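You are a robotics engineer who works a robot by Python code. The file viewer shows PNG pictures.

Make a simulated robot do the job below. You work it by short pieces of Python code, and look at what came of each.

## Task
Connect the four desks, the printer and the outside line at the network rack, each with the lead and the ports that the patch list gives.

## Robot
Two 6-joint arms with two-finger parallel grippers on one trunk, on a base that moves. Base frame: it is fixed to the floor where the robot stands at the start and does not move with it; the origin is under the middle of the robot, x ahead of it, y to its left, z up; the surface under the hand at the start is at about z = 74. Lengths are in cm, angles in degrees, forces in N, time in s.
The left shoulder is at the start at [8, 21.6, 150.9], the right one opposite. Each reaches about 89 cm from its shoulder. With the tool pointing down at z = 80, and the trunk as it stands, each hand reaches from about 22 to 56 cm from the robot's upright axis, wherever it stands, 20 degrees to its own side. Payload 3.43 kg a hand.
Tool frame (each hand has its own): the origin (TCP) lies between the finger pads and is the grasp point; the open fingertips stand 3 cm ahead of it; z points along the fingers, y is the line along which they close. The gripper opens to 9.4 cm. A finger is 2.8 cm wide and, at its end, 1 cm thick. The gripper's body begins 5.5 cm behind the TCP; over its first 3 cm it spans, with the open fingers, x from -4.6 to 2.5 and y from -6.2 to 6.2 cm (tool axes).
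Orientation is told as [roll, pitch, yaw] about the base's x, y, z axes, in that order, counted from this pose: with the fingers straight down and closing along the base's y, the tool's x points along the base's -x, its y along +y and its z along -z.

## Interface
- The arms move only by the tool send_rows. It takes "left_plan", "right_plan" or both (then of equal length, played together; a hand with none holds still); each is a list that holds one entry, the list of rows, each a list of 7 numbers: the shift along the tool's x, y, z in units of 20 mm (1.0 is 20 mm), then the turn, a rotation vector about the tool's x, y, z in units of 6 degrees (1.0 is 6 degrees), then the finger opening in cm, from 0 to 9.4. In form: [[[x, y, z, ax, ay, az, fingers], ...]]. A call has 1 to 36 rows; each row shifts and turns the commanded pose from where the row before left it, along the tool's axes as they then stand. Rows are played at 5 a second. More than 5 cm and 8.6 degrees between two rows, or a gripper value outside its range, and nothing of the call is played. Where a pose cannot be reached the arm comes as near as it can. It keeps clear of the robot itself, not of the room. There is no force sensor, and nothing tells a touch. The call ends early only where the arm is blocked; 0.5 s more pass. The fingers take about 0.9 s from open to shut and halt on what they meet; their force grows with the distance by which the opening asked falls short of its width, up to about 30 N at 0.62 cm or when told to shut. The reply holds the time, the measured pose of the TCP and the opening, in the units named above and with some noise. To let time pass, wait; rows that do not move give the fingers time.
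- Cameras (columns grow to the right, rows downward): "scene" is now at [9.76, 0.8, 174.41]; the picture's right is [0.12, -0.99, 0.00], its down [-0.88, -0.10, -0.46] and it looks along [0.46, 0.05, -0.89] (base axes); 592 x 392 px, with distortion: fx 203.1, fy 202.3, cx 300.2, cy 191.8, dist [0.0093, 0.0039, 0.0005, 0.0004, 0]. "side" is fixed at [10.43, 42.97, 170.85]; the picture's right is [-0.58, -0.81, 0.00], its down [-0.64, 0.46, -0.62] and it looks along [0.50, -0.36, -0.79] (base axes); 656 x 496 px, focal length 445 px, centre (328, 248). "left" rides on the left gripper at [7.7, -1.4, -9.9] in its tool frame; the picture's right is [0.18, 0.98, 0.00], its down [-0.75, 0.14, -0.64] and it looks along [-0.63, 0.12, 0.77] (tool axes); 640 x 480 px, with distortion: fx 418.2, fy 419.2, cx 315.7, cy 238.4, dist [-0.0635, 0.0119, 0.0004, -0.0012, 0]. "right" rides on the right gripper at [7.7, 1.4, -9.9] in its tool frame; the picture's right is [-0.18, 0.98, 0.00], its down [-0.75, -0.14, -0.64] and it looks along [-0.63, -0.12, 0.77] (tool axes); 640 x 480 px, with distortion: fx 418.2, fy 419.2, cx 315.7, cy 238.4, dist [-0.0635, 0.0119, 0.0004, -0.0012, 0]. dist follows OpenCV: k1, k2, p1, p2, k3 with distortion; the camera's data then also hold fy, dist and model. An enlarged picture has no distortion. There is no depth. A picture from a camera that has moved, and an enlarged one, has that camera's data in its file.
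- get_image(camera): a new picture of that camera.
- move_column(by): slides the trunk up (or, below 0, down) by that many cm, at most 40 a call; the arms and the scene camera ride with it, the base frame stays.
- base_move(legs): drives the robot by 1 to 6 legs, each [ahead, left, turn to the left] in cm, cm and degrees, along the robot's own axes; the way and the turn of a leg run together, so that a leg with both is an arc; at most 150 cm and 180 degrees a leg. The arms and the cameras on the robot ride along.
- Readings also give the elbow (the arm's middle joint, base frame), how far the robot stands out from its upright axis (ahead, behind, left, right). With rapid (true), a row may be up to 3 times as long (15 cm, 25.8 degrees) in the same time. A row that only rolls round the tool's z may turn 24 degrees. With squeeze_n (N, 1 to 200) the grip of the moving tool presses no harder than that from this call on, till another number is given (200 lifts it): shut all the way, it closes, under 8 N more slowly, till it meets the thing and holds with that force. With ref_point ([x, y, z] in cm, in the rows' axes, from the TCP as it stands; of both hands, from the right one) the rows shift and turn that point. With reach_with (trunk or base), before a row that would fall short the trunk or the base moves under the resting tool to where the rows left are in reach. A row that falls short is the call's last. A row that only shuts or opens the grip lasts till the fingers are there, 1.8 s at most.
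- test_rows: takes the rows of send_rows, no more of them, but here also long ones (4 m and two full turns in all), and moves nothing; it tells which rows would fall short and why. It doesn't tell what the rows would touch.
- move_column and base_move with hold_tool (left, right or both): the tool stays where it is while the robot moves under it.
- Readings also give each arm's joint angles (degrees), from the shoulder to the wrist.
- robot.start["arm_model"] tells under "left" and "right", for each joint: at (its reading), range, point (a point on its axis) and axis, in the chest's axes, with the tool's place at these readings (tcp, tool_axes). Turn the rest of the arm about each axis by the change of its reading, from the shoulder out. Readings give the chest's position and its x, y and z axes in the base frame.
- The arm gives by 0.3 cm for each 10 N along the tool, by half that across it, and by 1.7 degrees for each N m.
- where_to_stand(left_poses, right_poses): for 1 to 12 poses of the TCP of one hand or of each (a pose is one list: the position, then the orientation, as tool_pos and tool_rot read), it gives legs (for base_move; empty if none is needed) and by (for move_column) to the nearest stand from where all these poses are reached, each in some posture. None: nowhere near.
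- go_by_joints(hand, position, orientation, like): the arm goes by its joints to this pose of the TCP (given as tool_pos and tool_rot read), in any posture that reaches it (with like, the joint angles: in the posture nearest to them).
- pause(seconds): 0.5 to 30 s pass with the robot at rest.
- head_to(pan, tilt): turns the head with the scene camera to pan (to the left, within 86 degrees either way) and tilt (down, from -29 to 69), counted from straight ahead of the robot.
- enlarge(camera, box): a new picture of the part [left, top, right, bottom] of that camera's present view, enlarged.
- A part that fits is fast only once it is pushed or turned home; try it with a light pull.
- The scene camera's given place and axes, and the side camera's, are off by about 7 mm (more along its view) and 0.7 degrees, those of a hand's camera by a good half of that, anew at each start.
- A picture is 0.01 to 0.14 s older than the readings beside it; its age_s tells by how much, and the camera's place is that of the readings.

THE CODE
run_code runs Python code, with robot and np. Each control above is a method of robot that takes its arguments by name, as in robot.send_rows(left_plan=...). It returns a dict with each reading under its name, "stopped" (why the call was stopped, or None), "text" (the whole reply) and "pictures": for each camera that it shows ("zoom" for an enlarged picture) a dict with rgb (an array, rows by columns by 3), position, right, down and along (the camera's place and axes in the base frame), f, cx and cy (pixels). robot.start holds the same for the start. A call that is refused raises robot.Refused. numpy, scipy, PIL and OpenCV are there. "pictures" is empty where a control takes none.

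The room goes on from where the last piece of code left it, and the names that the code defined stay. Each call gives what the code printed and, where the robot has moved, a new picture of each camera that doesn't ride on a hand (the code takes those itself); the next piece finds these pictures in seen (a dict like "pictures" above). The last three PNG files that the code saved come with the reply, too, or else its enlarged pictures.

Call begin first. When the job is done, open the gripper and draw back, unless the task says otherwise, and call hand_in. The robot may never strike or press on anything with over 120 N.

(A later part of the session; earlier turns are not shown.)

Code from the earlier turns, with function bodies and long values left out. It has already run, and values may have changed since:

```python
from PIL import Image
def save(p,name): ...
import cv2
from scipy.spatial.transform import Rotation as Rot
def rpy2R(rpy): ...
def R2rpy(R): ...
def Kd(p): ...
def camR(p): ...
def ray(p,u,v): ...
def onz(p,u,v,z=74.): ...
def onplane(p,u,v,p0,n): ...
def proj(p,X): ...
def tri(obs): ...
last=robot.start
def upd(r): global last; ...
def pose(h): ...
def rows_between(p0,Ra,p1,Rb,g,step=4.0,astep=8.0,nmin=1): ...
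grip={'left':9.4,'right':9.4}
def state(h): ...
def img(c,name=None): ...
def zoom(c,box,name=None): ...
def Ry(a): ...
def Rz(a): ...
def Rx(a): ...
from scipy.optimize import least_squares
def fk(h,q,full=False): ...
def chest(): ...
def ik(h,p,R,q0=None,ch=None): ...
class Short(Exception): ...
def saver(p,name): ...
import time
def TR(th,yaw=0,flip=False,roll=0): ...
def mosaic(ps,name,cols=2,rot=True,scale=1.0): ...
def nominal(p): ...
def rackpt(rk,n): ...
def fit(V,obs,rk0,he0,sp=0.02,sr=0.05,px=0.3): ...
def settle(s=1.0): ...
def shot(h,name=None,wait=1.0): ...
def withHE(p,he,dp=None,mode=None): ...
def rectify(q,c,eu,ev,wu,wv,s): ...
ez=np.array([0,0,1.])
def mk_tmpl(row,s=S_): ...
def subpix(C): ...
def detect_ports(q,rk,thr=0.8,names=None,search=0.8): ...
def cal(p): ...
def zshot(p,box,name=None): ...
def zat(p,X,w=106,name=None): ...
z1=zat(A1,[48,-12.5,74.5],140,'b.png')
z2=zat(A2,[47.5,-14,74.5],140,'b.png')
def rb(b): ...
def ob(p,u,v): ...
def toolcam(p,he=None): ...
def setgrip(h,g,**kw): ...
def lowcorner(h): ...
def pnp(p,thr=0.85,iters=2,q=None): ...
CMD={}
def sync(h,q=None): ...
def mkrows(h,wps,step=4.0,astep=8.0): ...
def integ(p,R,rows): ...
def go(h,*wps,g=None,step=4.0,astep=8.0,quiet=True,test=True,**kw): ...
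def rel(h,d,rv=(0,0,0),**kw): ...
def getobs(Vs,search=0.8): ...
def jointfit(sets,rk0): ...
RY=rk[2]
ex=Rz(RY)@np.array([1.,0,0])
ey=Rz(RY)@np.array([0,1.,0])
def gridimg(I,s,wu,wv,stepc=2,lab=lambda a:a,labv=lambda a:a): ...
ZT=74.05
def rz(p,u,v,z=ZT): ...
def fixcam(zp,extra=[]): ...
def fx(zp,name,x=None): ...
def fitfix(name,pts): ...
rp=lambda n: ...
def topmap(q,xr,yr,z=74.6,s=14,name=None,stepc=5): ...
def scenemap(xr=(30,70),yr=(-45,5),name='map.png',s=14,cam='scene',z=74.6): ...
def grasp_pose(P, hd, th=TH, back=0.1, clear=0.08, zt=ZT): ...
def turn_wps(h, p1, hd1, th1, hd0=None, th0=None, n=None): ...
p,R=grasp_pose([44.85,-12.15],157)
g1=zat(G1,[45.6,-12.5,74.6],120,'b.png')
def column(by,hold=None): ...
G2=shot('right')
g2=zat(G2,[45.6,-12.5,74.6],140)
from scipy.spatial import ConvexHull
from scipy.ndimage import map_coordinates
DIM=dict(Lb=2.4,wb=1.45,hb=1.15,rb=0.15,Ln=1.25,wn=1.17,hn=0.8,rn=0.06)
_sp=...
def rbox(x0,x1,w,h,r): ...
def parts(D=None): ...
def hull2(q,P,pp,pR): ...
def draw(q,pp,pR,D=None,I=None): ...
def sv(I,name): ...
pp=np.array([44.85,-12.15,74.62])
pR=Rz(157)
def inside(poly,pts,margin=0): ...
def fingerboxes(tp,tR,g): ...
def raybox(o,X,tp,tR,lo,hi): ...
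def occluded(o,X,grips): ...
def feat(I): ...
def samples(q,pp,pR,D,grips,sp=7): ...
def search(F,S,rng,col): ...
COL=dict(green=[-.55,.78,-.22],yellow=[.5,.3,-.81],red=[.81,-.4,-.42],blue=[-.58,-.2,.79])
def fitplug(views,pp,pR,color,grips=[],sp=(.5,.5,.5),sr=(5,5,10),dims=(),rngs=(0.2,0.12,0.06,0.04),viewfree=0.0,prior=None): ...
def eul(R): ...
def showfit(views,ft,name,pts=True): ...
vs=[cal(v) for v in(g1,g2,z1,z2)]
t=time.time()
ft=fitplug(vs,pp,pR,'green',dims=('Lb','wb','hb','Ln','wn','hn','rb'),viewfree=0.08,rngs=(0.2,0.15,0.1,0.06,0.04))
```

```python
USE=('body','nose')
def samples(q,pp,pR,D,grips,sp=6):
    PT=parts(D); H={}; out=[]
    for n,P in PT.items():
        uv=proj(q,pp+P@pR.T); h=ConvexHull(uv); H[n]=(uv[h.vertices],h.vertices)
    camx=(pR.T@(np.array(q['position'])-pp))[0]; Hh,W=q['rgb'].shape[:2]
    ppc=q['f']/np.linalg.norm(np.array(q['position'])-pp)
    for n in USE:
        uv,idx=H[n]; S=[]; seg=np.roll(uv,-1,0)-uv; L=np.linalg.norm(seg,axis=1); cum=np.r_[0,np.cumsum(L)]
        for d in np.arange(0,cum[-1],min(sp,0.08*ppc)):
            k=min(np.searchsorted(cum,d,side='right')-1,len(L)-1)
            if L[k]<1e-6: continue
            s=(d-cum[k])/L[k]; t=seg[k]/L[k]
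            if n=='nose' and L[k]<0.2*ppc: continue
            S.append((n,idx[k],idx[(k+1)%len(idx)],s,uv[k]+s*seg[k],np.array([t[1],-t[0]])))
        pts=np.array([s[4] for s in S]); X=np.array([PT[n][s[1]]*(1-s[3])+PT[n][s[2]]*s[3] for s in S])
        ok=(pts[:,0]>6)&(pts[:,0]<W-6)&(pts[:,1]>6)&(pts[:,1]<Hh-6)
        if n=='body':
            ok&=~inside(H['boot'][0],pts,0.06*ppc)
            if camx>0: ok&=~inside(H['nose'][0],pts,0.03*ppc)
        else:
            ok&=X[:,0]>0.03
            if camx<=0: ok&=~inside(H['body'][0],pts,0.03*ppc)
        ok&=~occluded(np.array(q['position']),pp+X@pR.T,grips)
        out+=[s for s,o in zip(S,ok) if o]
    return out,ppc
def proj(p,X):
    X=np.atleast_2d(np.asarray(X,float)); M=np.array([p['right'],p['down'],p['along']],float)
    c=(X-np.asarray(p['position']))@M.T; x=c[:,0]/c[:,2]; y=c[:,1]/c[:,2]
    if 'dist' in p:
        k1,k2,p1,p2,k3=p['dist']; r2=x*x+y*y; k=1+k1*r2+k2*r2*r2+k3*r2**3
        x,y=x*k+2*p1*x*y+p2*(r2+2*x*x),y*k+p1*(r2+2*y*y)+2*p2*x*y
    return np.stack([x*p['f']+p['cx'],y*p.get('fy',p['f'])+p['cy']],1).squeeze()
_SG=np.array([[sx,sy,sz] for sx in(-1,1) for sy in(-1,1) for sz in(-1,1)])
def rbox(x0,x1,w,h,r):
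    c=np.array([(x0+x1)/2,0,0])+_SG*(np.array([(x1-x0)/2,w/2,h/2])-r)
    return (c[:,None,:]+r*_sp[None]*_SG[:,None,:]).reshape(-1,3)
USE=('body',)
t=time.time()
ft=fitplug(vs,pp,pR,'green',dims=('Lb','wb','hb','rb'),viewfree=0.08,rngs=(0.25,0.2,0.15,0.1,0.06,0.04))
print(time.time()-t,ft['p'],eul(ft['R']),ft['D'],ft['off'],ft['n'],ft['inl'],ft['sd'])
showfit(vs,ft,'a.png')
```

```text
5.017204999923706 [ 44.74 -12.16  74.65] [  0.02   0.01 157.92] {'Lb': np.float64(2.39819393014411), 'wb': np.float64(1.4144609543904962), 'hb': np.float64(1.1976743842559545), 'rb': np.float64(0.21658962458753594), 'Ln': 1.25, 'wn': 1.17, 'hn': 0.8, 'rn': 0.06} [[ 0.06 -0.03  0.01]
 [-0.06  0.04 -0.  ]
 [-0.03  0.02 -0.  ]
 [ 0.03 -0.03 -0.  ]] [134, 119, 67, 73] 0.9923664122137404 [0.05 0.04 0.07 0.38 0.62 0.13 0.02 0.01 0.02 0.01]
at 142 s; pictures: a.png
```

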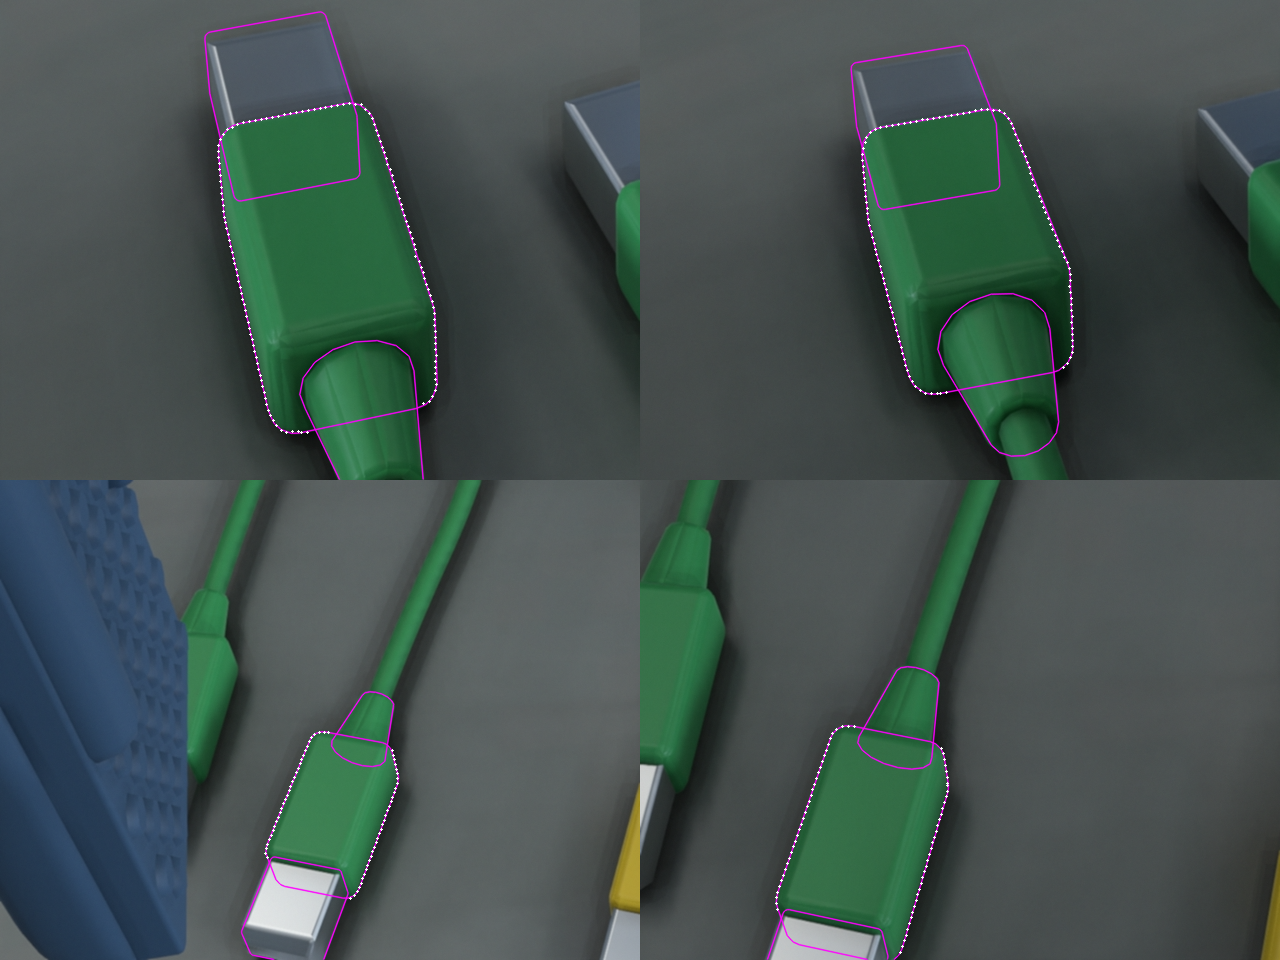

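```python
DIM.update(Lb=2.4,wb=1.41,hb=1.2,rb=0.21,Ln=1.15,wn=1.15,hn=0.78)
def cshot(h,name=None,wait=0.7):
    p=shot(h,name,wait); p['tp_read'],p['tR_read']=p['tp'],p['tR']
    p['tp'],p['tR']=CMD[h][0].copy(),CMD[h][1].copy(); return p
def colmask(I,color):
    ch,lum=feat(I); c=np.array(COL[color]); a=ch@c; nrm=np.linalg.norm(ch,axis=2)
    return ((a>(75 if color=='blue' else 40))&(a>0.85*nrm)).astype(np.float32)
def coarse(q,pp,hd,color,rng=1.0,dh=16,roll=0):
    m=colmask(q['rgb'],color); k=4; m=cv2.resize(m,None,fx=1/k,fy=1/k,interpolation=cv2.INTER_AREA)*2-1
    PT=parts(); best=None
    cor=lambda x0,x1,w,h:np.array([(x0+x1)/2,0,0])+_SG*np.array([(x1-x0)/2,w/2,h/2])
    Bd=cor(-2.33,-0.07,1.3,1.08)
    for h_ in np.arange(hd-dh,hd+dh+.1,4):
        R=Rz(h_)@Rx(roll)
        for dx in np.arange(-rng,rng+.01,0.125):
            for dy in np.arange(-rng,rng+.01,0.125):
                c=pp+[dx,dy,0]; uv=proj(q,c+Bd@R.T)/k
                M=np.zeros(m.shape,np.uint8); cv2.fillConvexPoly(M,cv2.convexHull(np.round(uv*8).astype(np.int32)),1,8,3)
                sc_=m[M>0].sum()
                if best is None or sc_>best[0]: best=(sc_,c,R)
    return best[1],best[2]
def locate(h,P,hd,color,name='a.png',rng=0.75,dh=12,w=170,z=None,roll=0,sz=0.08,sr=(2,2,10)):
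    p=cshot(h); pp=np.array([P[0],P[1],ZT+0.6 if z is None else z])
    z_=zat(p,pp+Rz(hd)@[-1.0,0,0],w); q=cal(z_)
    c,R=coarse(q,pp,hd,color,rng,dh,roll)
    ft=fitplug([q],c,R,color,grips=[(p['tp'],p['tR'],grip[h])],sp=(.4,.4,sz) if roll==0 else (.4,sz,.4),sr=sr,rngs=(0.25,0.15,0.1,0.05))
    if name: showfit([q],ft,name)
    print('plug',ft['p'],eul(ft['R']),ft['n'],round(ft['inl'],2)); return ft
ft=locate('right',[44.7,-12.15],158,'green')
p,R=grasp_pose(ft['p'],eul(ft['R'])[2],zt=ft['p'][2]-0.6,back=0.1,clear=0.08)
setgrip('right',3.0)
go('right',(p+[0,0,1.0],R),(p,R),step=1.0,quiet=False)
pre=cshot('right'); zpre=zat(pre,ft['p'],140)
print(setgrip('right',0.0))
post=cshot('right'); zpost=zat(post,ft['p'],140)
rel('right',[0,0,2.0],step=1.0)
up=cshot('right','c.png'); zup=zat(up,ft['p']+[0,0,2],140)
sv(np.hstack([draw(cal(zup),ft['p']+[0,0,2],ft['R']),draw(cal(zpre),ft['p'],ft['R'])]),'b.png')
print(last['right_grip_width'])
```

```text
plug [ 44.78 -12.21  74.5 ] [ -0.28   1.03 157.77] [98] 0.99
right: [47.14, -13.1, 77.29] [0.0, -25.3, 157.6] g=3.0 j=[-6.1, 24.8, 0.0, 46.8, 11.8, -94.1, -153.1] err [-0.08  0.11  0.  ] 0.3
1.29
1.29
at 148 s; pictures: scene, side, a.png, c.png, b.png
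```

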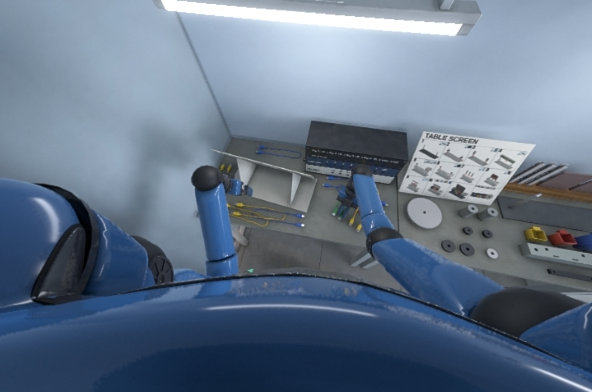

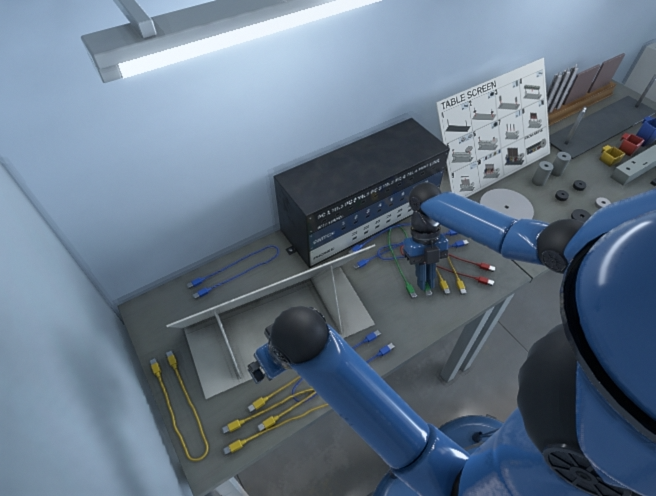

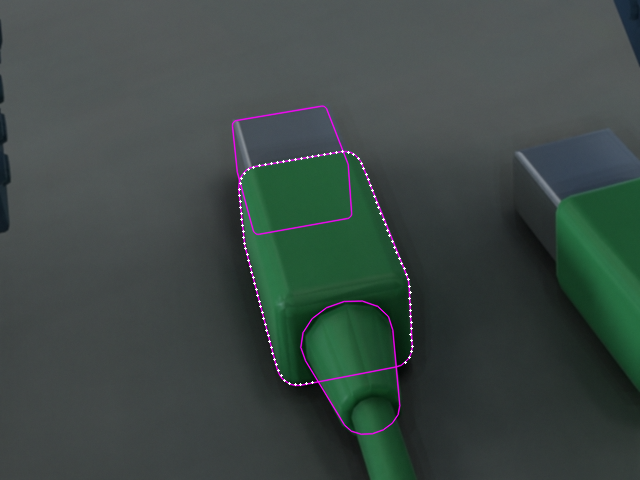

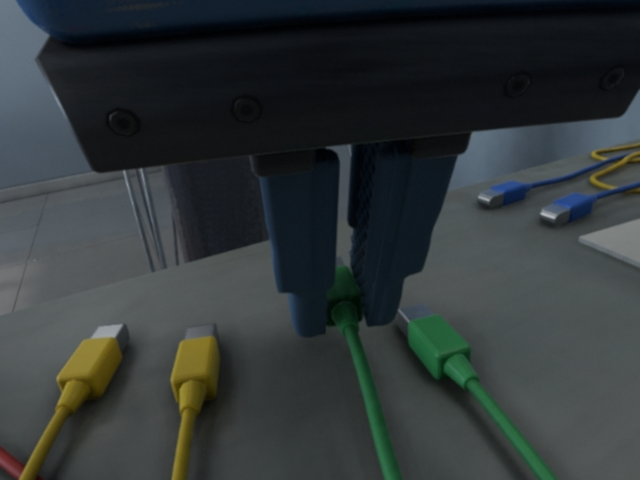

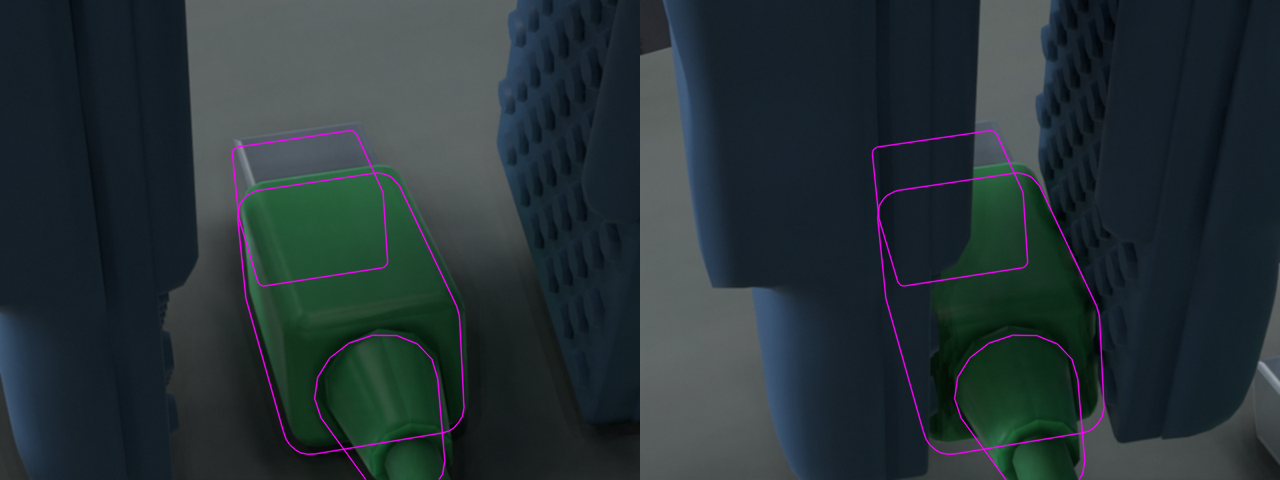

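```python
tp,tR=CMD['right']
ftg=fitplug([cal(zpre)],ft['p'],ft['R'],'green',grips=[(pre['tp'],pre['tR'],3.0)],sp=(.2,.2,.1),sr=(2,2,3),rngs=(0.15,0.1,0.05))
IN={'right':(pre['tR'].T@(ftg['p']-pre['tp']),pre['tR'].T@ftg['R'])}
NOMR=TR(25,0).T
print(IN['right'][0],eul(TR(25,0)@IN['right'][1]))
ftu=fitplug([cal(zup)],ftg['p']+[0,0,2],ftg['R'],'green',grips=[(up['tp'],up['tR'],1.35)],sp=(.2,.1,.2),sr=(1,5,1),rngs=(0.1,0.06,0.04))
print(tR.T@(ftu['p']-tp),eul(TR(25,0)@tR.T@ftu['R']),ftu['n'],ftu['sd'])
showfit([cal(zup)],ftu,'a.png')
go('right',([40,-12,82],TR(15,158)),([38,-13,92],TR(0,140)),step=2.0,quiet=False)
settle()
zoom('side',[320,180,530,340],'b.png');
```

```text
[-1.3  -0.03  3.66] [0.26 0.58 0.47]
[-1.36  0.02  3.68] [0.28 0.31 0.23] [18] [0.16 0.03 0.08 0.88 1.28 0.68]
right: [37.77, -12.88, 92.13] [0.3, -0.2, 140.1] g=1.28 j=[-16.1, -5.3, 0.0, 116.8, 0.0, -111.9, -124.1] err [-0.23  0.12  0.13] 0.4
at 152 s; pictures: scene, side, a.png, b.png
```

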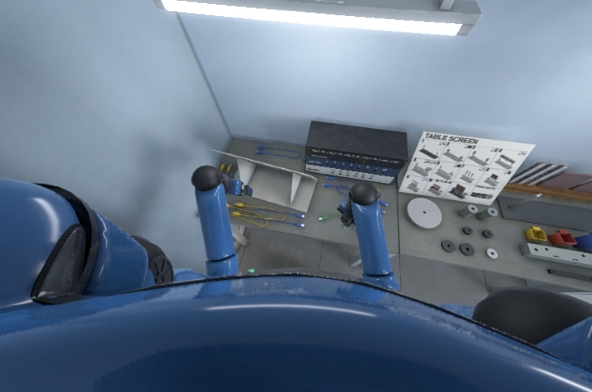

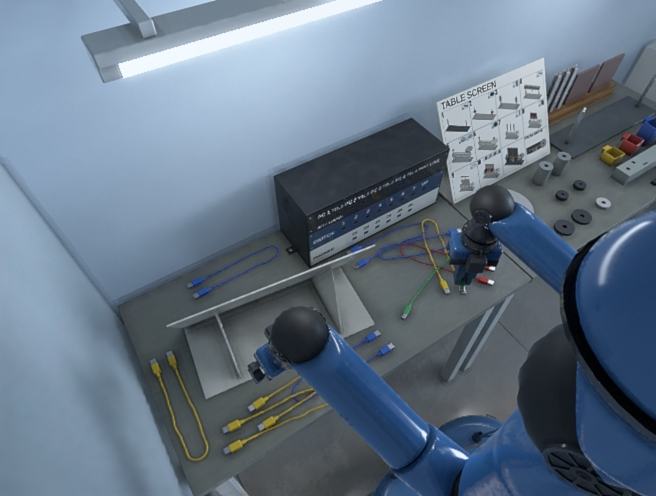

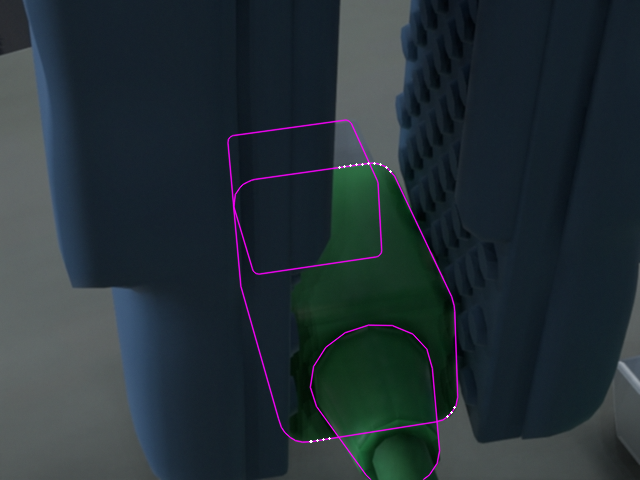

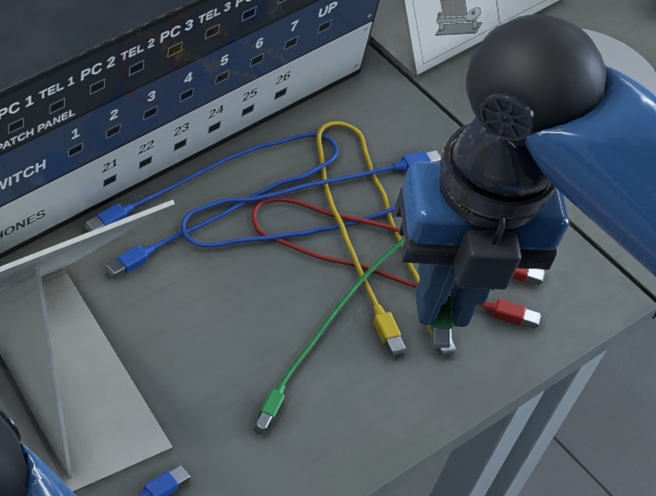

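```python
go('left',([38,22,96],TR(35,-40)),([36,16,94],TR(40,-65)),quiet=False)
p1=cshot('left','a.png')
```

```text
left: [35.89, 16.1, 94.03] [0.5, -39.8, -65.7] g=9.39 j=[16.1, -19.2, 0.0, 123.8, 39.4, -95.6, -74.4] err [-0.11  0.1   0.03] 0.6
at 156 s; pictures: scene, side, a.png
```

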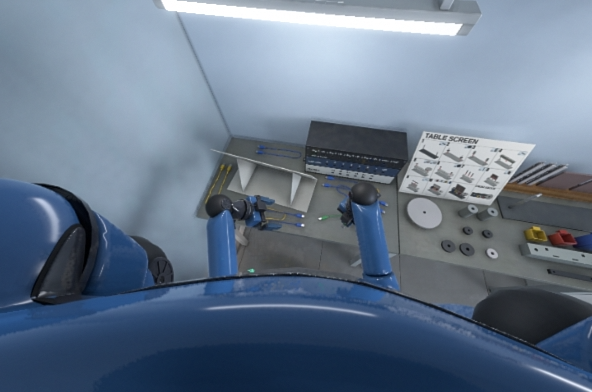

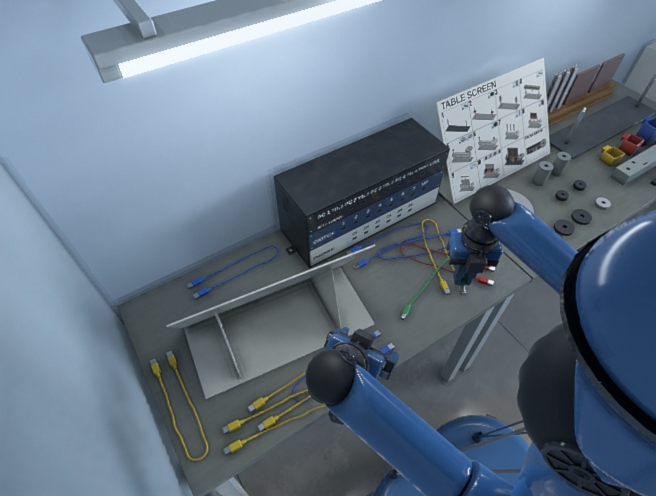

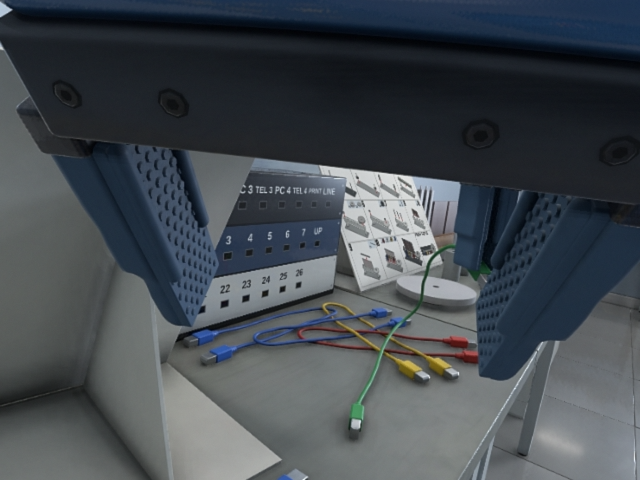

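```python
def tool_for(h,pp,pR):
    ip,iR=IN[h]; R=pR@iR.T; return pp-R@ip,R
def port_pose(h,n,gap,dy=0,dz=0):
    return tool_for(h,rp(n)-ex*(DIM['Ln']+gap)+ey*dy+ez*dz,Rz(RY))
go('left',([36,24,97],TR(30,-30)))
go('right',*turn_wps('right',[50,-22,92],RY,25),step=2.0)
go('right',port_pose('right','S7',5.0),port_pose('right','S7',1.5),step=2.0,quiet=False)
p=cshot('right','a.png'); q=pnp(p); print(q['dx'],q['n'],q['rms'])
z_=zat(p,rp('S7')-ex*3,140)
def zq(z_,q):
    z2=dict(z_)
    for k in('position','right','down','along','tp2','tR2'): z2[k]=q[k]
    return z2
zz=zq(z_,q); pp=q['tp2']+q['tR2']@IN['right'][0]; pR=q['tR2']@IN['right'][1]
def drawport(I,q,n,col=(255,255,0)):
    c=rp(n); uv=proj(q,[c+ey*a*.64+ez*b*.44 for a,b in((-1,-1),(-1,1),(1,1),(1,-1))])
    cv2.polylines(I,[np.round(uv*16).astype(np.int32)],True,col,1,cv2.LINE_AA,4); return I
sv(np.hstack([np.asarray(zz['rgb']),drawport(draw(zz,pp,pR),zz,'S7')]),'b.png')
```

```text
right: [61.7, -26.18, 86.68] [-0.4, -25.4, -3.3] g=1.28 j=[4.9, 15.3, 0.0, 78.5, 0.3, -68.4, -1.6] err [-0.05 -0.1  -0.06] 0.3
[ 0.06 -0.03 -0.06 -0.1   0.21  0.34] 8 0.026513659208909874
at 165 s; pictures: scene, side, a.png, b.png
```

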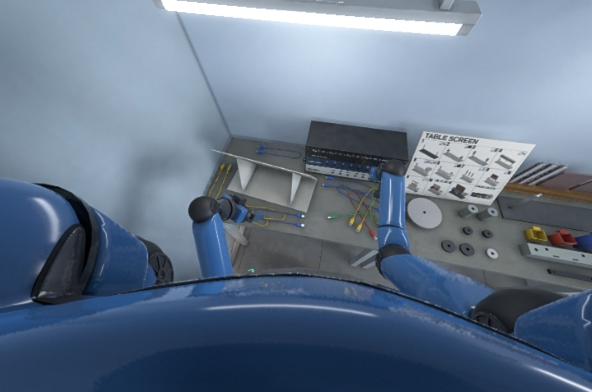

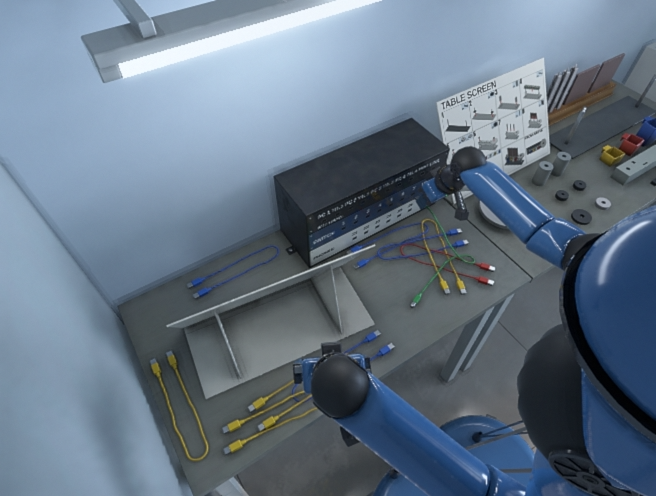

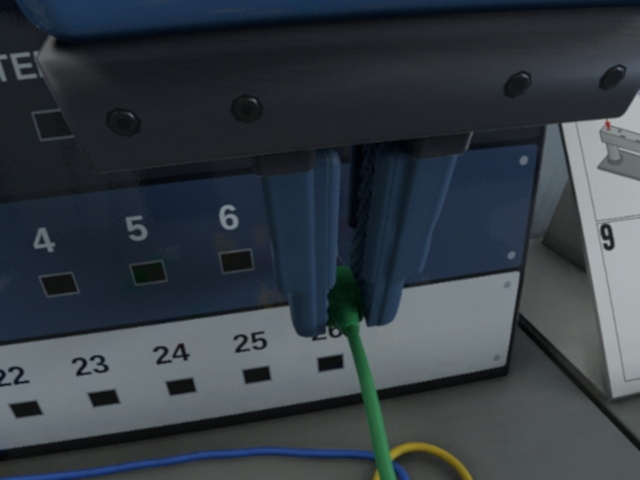

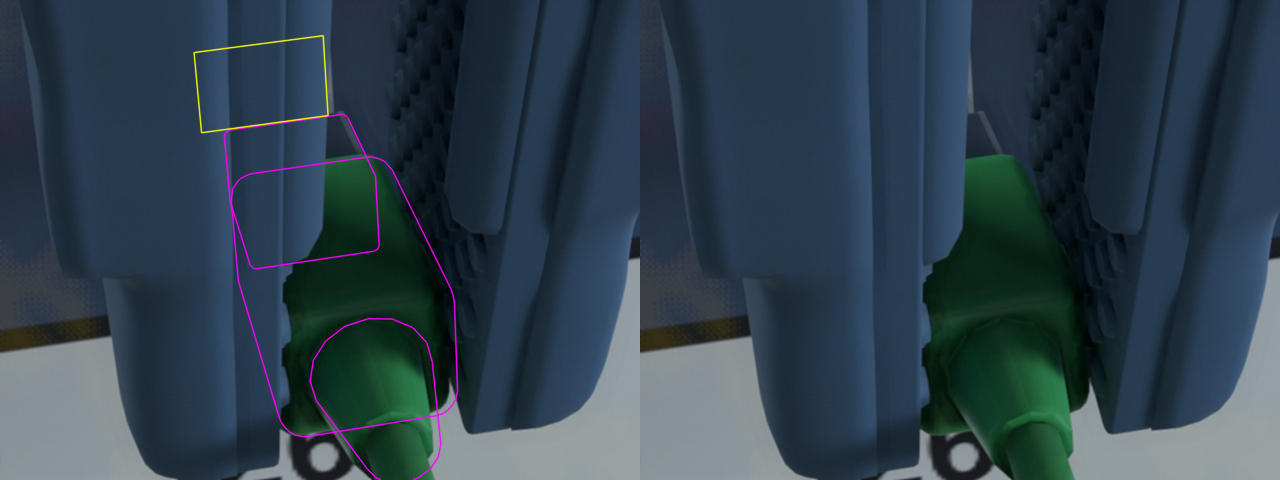

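```python
def inhand(h,color,p=None,name=None,update=True,sp=(.05,.1,.1),sr=(0.7,3,0.7)):
    p=p or cshot(h); pp=p['tp']+p['tR']@IN[h][0]; pR=p['tR']@IN[h][1]
    z_=zat(p,pp-pR[:,0]*1.0,130); q=cal(z_)
    ft=fitplug([q],pp,pR,color,grips=[(p['tp'],p['tR'],1.35)],sp=sp,sr=sr,rngs=(0.15,0.08,0.05))
    ip,iR=p['tR'].T@(ft['p']-p['tp']),p['tR'].T@ft['R']
    print('inhand',ip,eul(TR(25,0)@iR),'moved',pR.T@(ft['p']-pp),ft['n'],round(ft['inl'],2))
    if update: IN[h]=(ip,iR)
    if name: showfit([q],ft,name)
    return z_
def plugerr(h,n,q):
    pp=q['tp2']+q['tR2']@IN[h][0]; pR=q['tR2']@IN[h][1]; t=pp+pR[:,0]*DIM['Ln']-rp(n)
    return np.array([t@ex,t@ey,t@ez]),eul(Rz(-RY)@pR)
def look(h,n,name=None,dosync=False):
    p=cshot(h); q=pnp(p)
    if q is None: print('no pnp'); q=cal(p)
    e=plugerr(h,n,q); print('tip',e[0],e[1],'pnp dx',q.get('dx'),q.get('n'),round(q.get('rms',0),2))
    if dosync: sync(h,q)
    if name:
        zz=zq(zat(p,rp(n)-ex*1.5,120),q); pp=q['tp2']+q['tR2']@IN[h][0]; pR=q['tR2']@IN[h][1]
        sv(np.hstack([np.asarray(zz['rgb']),drawport(draw(zz,pp,pR),zz,n)]),name)
    return q,e
inhand('right','green',p)
look('right','S7',dosync=True)
go('right',port_pose('right','S7',0.7))
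look('right','S7',dosync=True)
go('right',port_pose('right','S7',0.2))
look('right','S7','a.png');
```

```text
inhand [-1.32  0.04  3.63] [0.23 0.1  0.47] moved [0.01 0.07 0.04] [24] 1.0
tip [-1.46  0.07 -0.01] [-0.14 -0.28  0.35] pnp dx [ 0.04 -0.02 -0.05 -0.1   0.2   0.34] 8 0.03
tip [-0.71 -0.01 -0.02] [-0.14 -0.25 -0.12] pnp dx [-0.02  0.01 -0.04 -0.15 -0.24 -0.12] 8 0.03
tip [-0.19  0.01  0.03] [ 0.28  0.31 -0.12] pnp dx [ 0.02 -0.    0.05  0.3   0.29 -0.12] 8 0.02
at 169 s; pictures: scene, side, a.png
```

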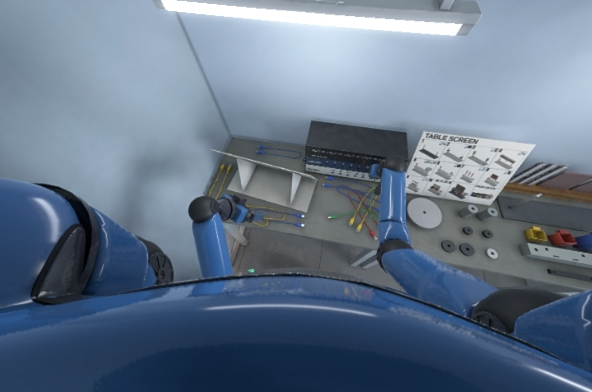

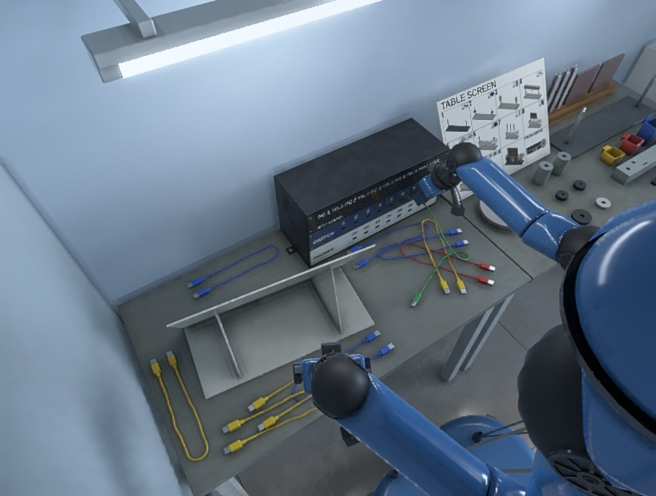

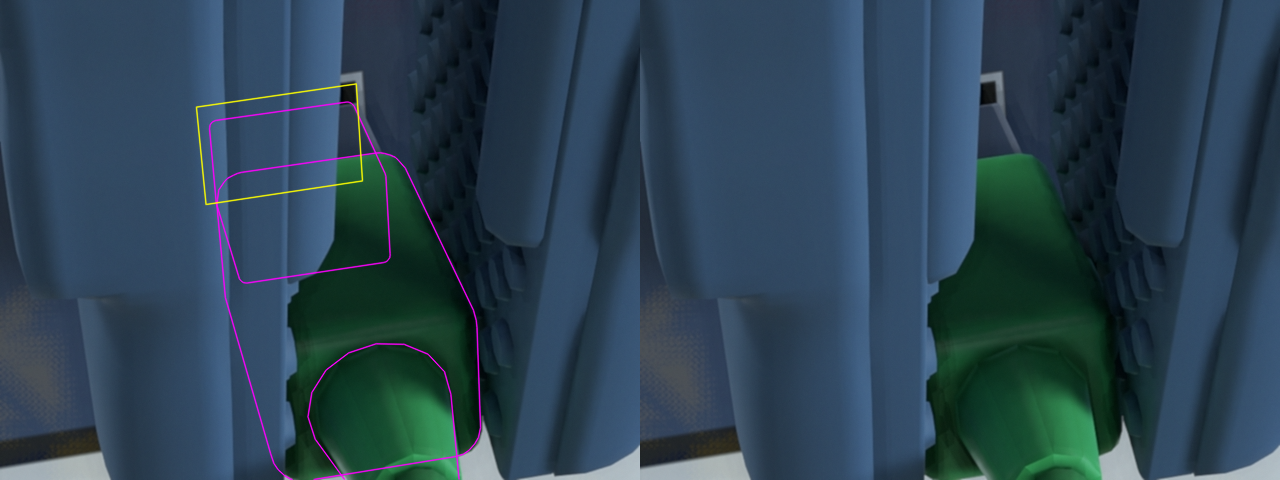

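```python
for dep in (0.1,0.35,0.6,0.85,1.1):
    go('right',port_pose('right','S7',-dep),test=False)
    print('cmd depth',dep); q,e=look('right','S7')
    if dep-e[0][0]>0.3: break
inhand('right','green',update=False)
look('right','S7','a.png');
```

```text
cmd depth 0.1
tip [ 0.1   0.06 -0.01] [ 0.28  0.3  -0.13] pnp dx [ 0.01  0.05  0.01  0.3   0.28 -0.13] 8 0.03
cmd depth 0.35
tip [ 0.25 -0.    0.01] [ 0.3   0.51 -0.11] pnp dx [-0.08 -0.01  0.05  0.33  0.49 -0.11] 7 0.03
cmd depth 0.6
tip [0.53 0.   0.01] [ 0.35  0.46 -0.05] pnp dx [-0.05 -0.01  0.04  0.38  0.44 -0.05] 7 0.03
cmd depth 0.85
tip [0.68 0.01 0.01] [ 0.35  0.6  -0.05] pnp dx [-0.14 -0.    0.05  0.39  0.58 -0.05] 7 0.03
cmd depth 1.1
tip [0.76 0.   0.01] [ 0.35  0.75 -0.06] pnp dx [-0.31  0.01  0.06  0.39  0.73 -0.07] 7 0.03
inhand [-1.33  0.03  3.62] [ 0.47 -0.72  0.13] moved [ 0.   -0.01  0.01] [21] 0.95
tip [0.76 0.   0.01] [ 0.34  0.75 -0.06] pnp dx [-0.3   0.01  0.06  0.38  0.73 -0.07] 7 0.03
at 176 s; pictures: scene, side, a.png
```

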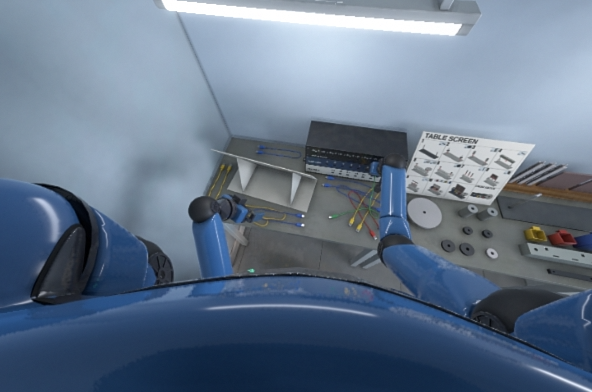

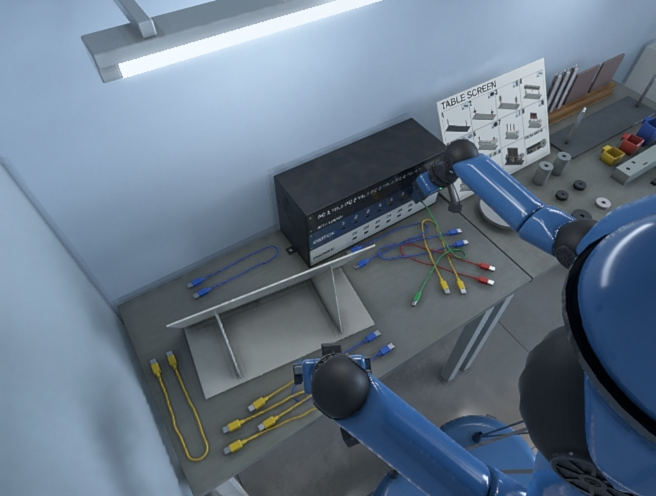

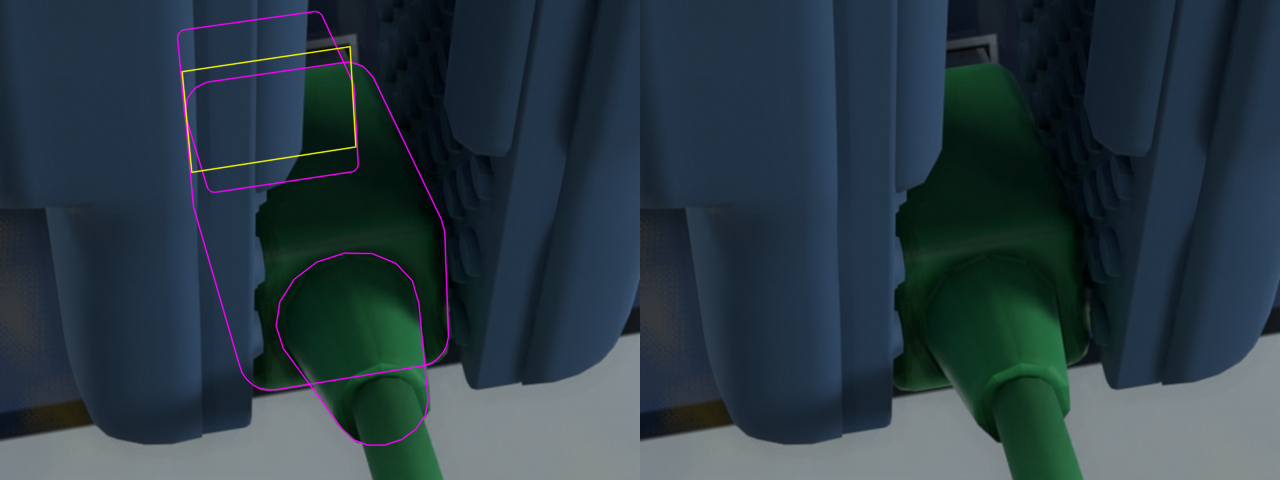

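```python
for dep in (1.3,1.5,1.7):
    go('right',port_pose('right','S7',-dep),test=False)
    print('cmd depth',dep); q,e=look('right','S7'); inhand('right','green',update=False)
    if dep-e[0][0]>0.7: break
look('right','S7','a.png');
```

```text
right: [64.07, -26.21, 86.88] [0.2, -24.2, -4.1] g=1.25 j=[5.0, 20.5, 0.0, 71.3, 0.6, -67.6, -1.2] err [-0.49  0.1   0.16] 1.0
cmd depth 1.3
no pnp
tip [ 1.3 -0.   0. ] [-0.  0.  0.] pnp dx None None 0
inhand [-1.33  0.03  3.63] [0.32 0.11 0.37] moved [ 0. -0.  0.] [19] 0.95
right: [64.11, -26.21, 86.88] [0.2, -24.2, -4.1] g=1.25 j=[5.0, 20.6, 0.0, 71.1, 0.5, -67.6, -1.1] err [-0.65  0.11  0.16] 1.0
cmd depth 1.5
no pnp
tip [ 1.5 -0.   0. ] [-0.  0.  0.] pnp dx None None 0
inhand [-1.32  0.03  3.63] [0.27 0.16 0.44] moved [ 0. -0. -0.] [19] 1.0
cmd depth 1.7
no pnp
tip [ 1.7 -0.   0. ] [-0.  0.  0.] pnp dx None None 0
inhand [-1.33  0.03  3.62] [ 0.28 -0.28  0.3 ] moved [ 0.   -0.01  0.01] [21] 1.0
no pnp
tip [ 1.7 -0.   0. ] [-0.  0.  0.] pnp dx None None 0
at 183 s; pictures: scene, side, a.png
```

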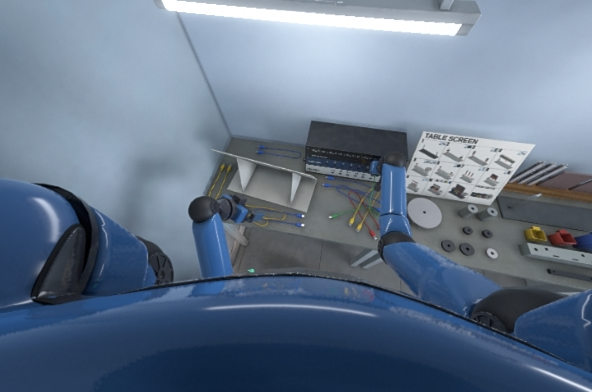

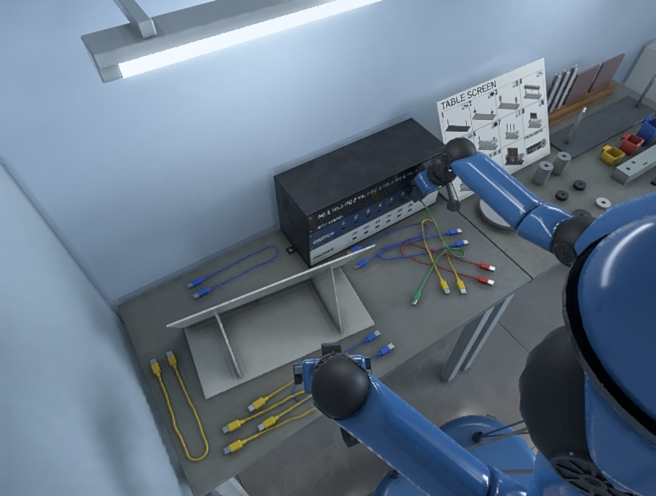

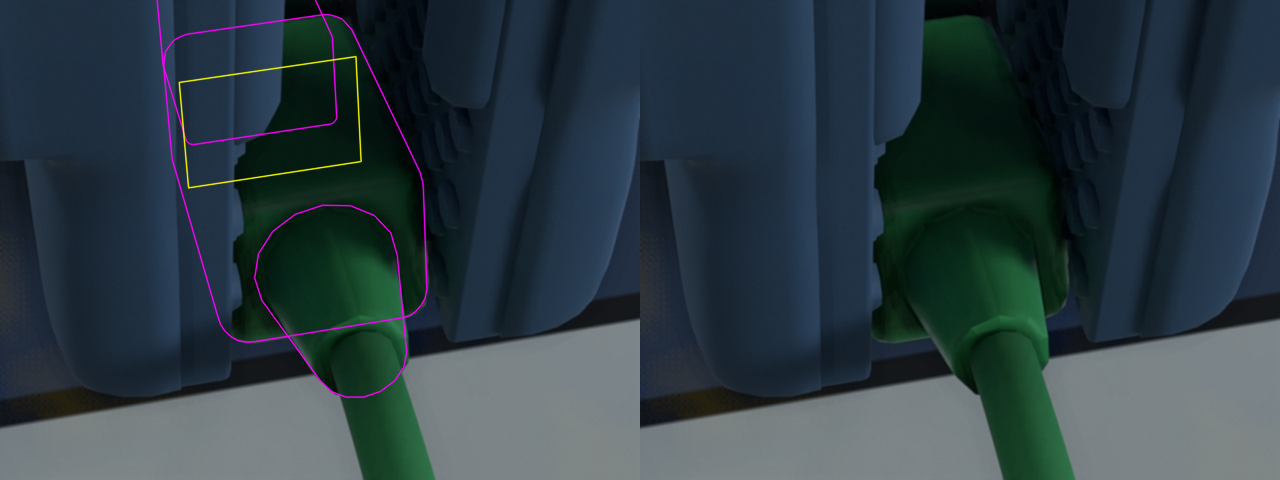

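```python
def look(h,n,name=None,dosync=False,quiet=False):
    p=cshot(h); pr=dict(p); pr['tp'],pr['tR']=p['tp_read'],p['tR_read']
    q=pnp(pr)
    if q is None: q=pnp(pr,thr=0.75)
    if q is None: print('no pnp'); q=cal(pr)
    e=plugerr(h,n,q)
    if not quiet: print('tip',e[0],e[1],'true-cmd',q['tp2']-CMD[h][0],'n',q.get('n'),round(q.get('rms',0),2))
    if dosync: CMD[h]=(q['tp2'].copy(),CMD[h][1] if dosync=='p' else q['tR2'].copy())
    if name:
        zz=zq(zat(pr,rp(n)-ex*1.5,120),q); pp=q['tp2']+q['tR2']@IN[h][0]; pR=q['tR2']@IN[h][1]
        sv(np.hstack([np.asarray(zz['rgb']),drawport(draw(zz,pp,pR),zz,n)]),name)
    return q,e
look('right','S7','a.png')
for dep in (1.4,1.15,0.95,0.85):
    go('right',port_pose('right','S7',-dep),test=False)
    print('cmd depth',dep); q,e=look('right','S7')
```

```text
tip [ 1.25  0.01 -0.  ] [ 0.31  0.95 -0.08] true-cmd [-0.4   0.02  0.06] n 7 0.02
cmd depth 1.4
tip [1.26 0.01 0.  ] [ 0.27  0.49 -0.12] true-cmd [-0.12  0.01  0.03] n 7 0.02
cmd depth 1.15
tip [1.25 0.01 0.01] [ 0.29  0.33 -0.09] true-cmd [ 0.12 -0.01  0.03] n 7 0.02
cmd depth 0.95
tip [1.25 0.01 0.01] [ 0.26  0.05 -0.15] true-cmd [ 0.3  -0.01  0.01] n 7 0.02
cmd depth 0.85
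tip [1.25 0.01 0.01] [ 0.25 -0.06 -0.15] true-cmd [ 0.4  -0.02  0.01] n 7 0.02
at 188 s; pictures: scene, side, a.png
```

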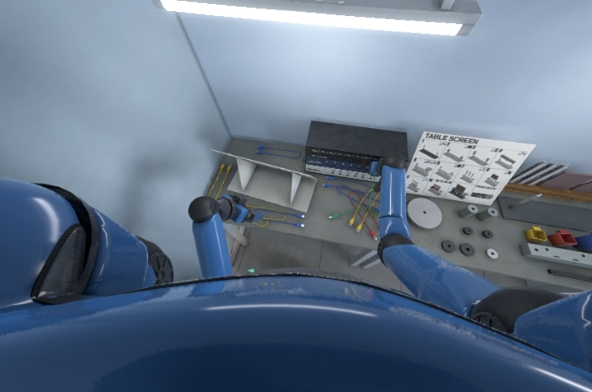

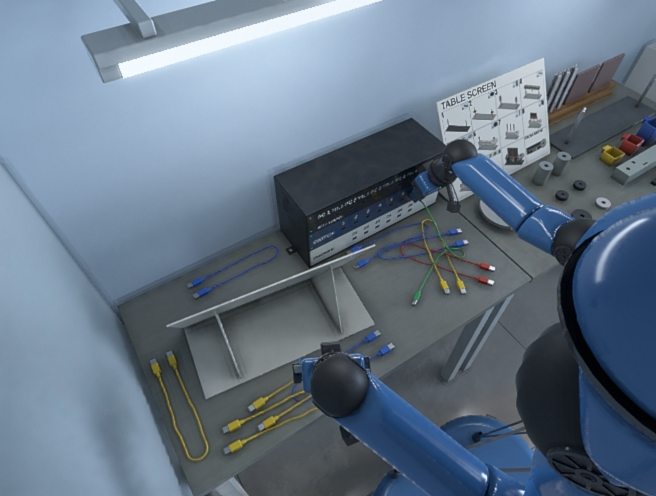

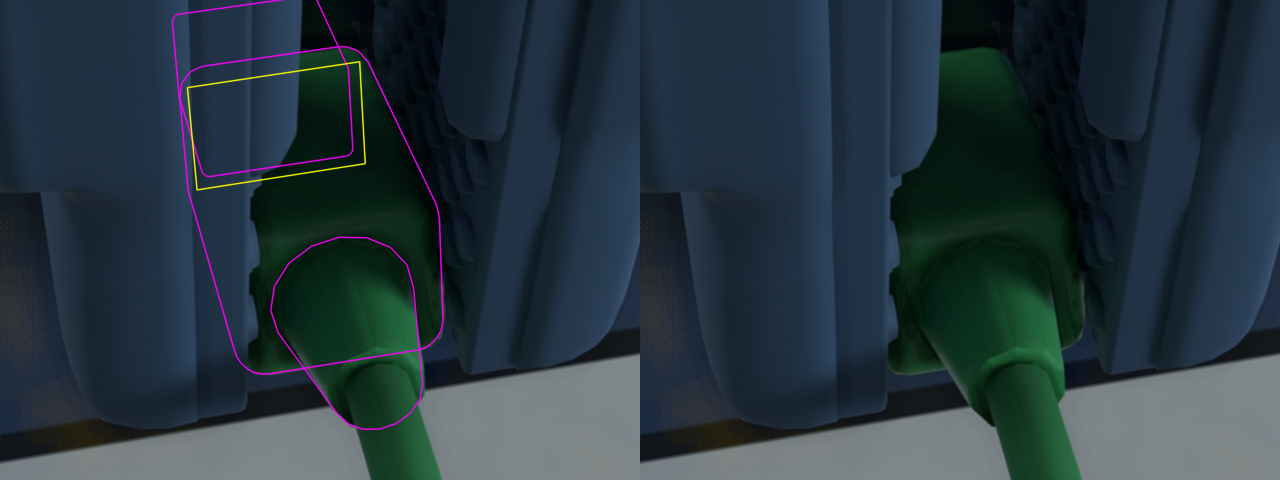

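```python
go('right',port_pose('right','S7',-1.25),test=False)
setgrip('right',2.6)
p=cshot('right'); pr=dict(p); pr['tp'],pr['tR']=p['tp_read'],p['tR_read']; q=pnp(pr)
tp,tR=CMD['right']
go('right',(tp-ex*1.0+ez*0.5,None),(tp-ex*4+ez*5,None),step=1.5)
setgrip('right',7)
p=cshot('right','a.png'); q=pnp(p); zz=zq(zat(p,rp('S7')-ex*1.5,120),q)
ft=fitplug([zz],rp('S7'),Rz(RY),'green',sp=(.3,.2,.2),sr=(3,3,3),rngs=(0.2,0.1,0.05))
print(Rz(-RY)@(ft['p']-rp('S7')),eul(Rz(-RY)@ft['R']),ft['sd']); showfit([zz],ft,'b.png')
go('right',([48,-36,95],TR(20,RY)))
scenemap();
```

```text
[-0.04  0.02  0.11] [ 0.59 -0.11 -0.28] [0.07 0.01 0.04 0.51 0.66 0.24]
at 194 s; pictures: scene, side, a.png, b.png, map.png
```

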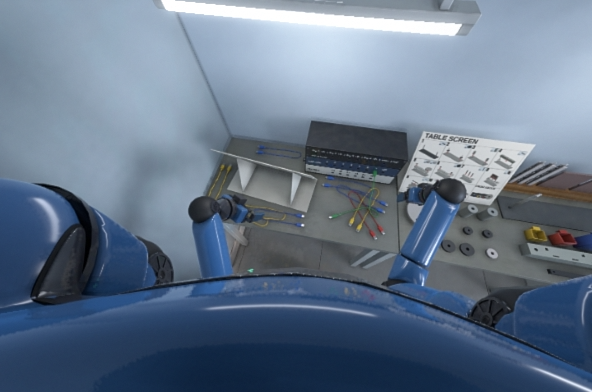

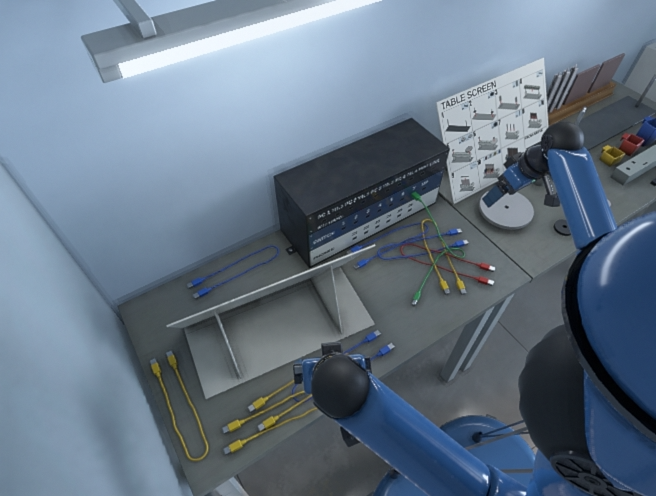

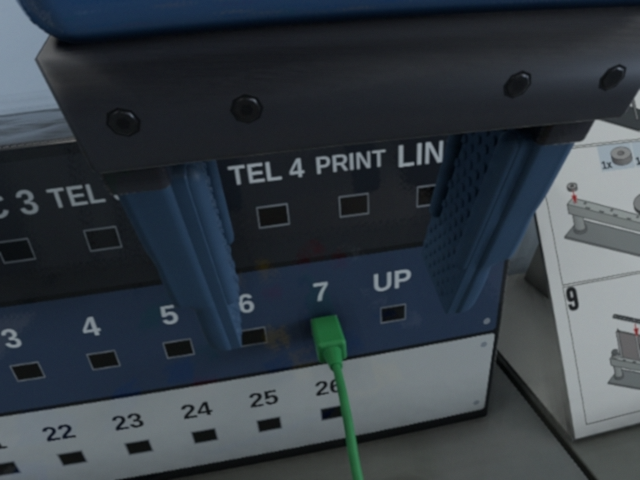

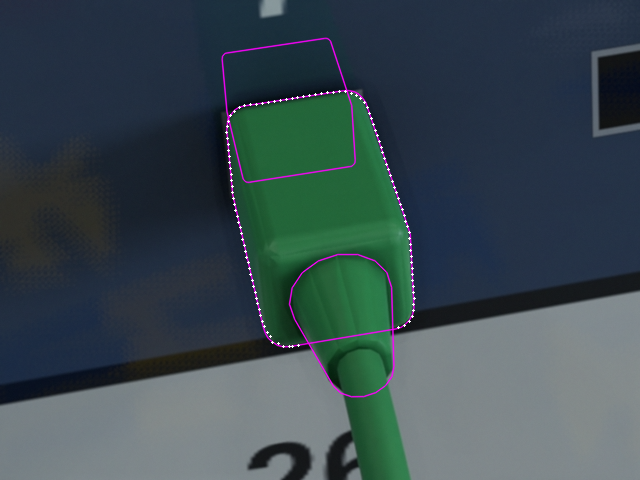

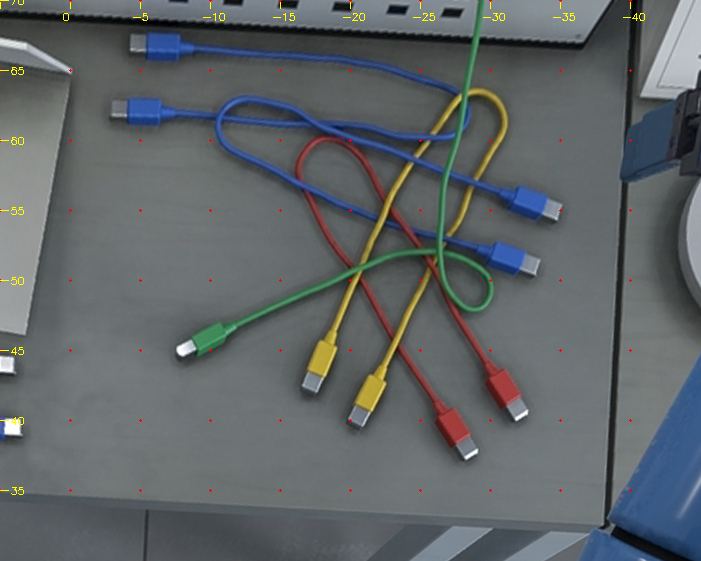

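```python
def hover(h,P,hd,th=25,dz=3.0,g=5.0,via=None,zsafe=None):
    p,R=grasp_pose(P,hd,th); grip[h]=g
    zs=zsafe or max(p[2]+dz+5,88)
    go(h,*(via or []),*turn_wps(h,[p[0],p[1],zs],hd,th),(p+[0,0,dz],R))
go('right',([46,-22,92],TR(10,RY)))
hover('right',[45.4,-9.0],113)
ft=locate('right',[45.4,-9.0],113,'green',z=ZT+0.7,roll=90,sr=(20,3,10))
print(ft['R'])
```

```text
plug [45.03 -8.84 74.6 ] [ 89.64   1.77 117.39] [95] 1.0
[[-0.46 -0.02  0.89]
 [ 0.89  0.02  0.46]
 [-0.03  1.    0.01]]
at 200 s; pictures: scene, side, a.png
```

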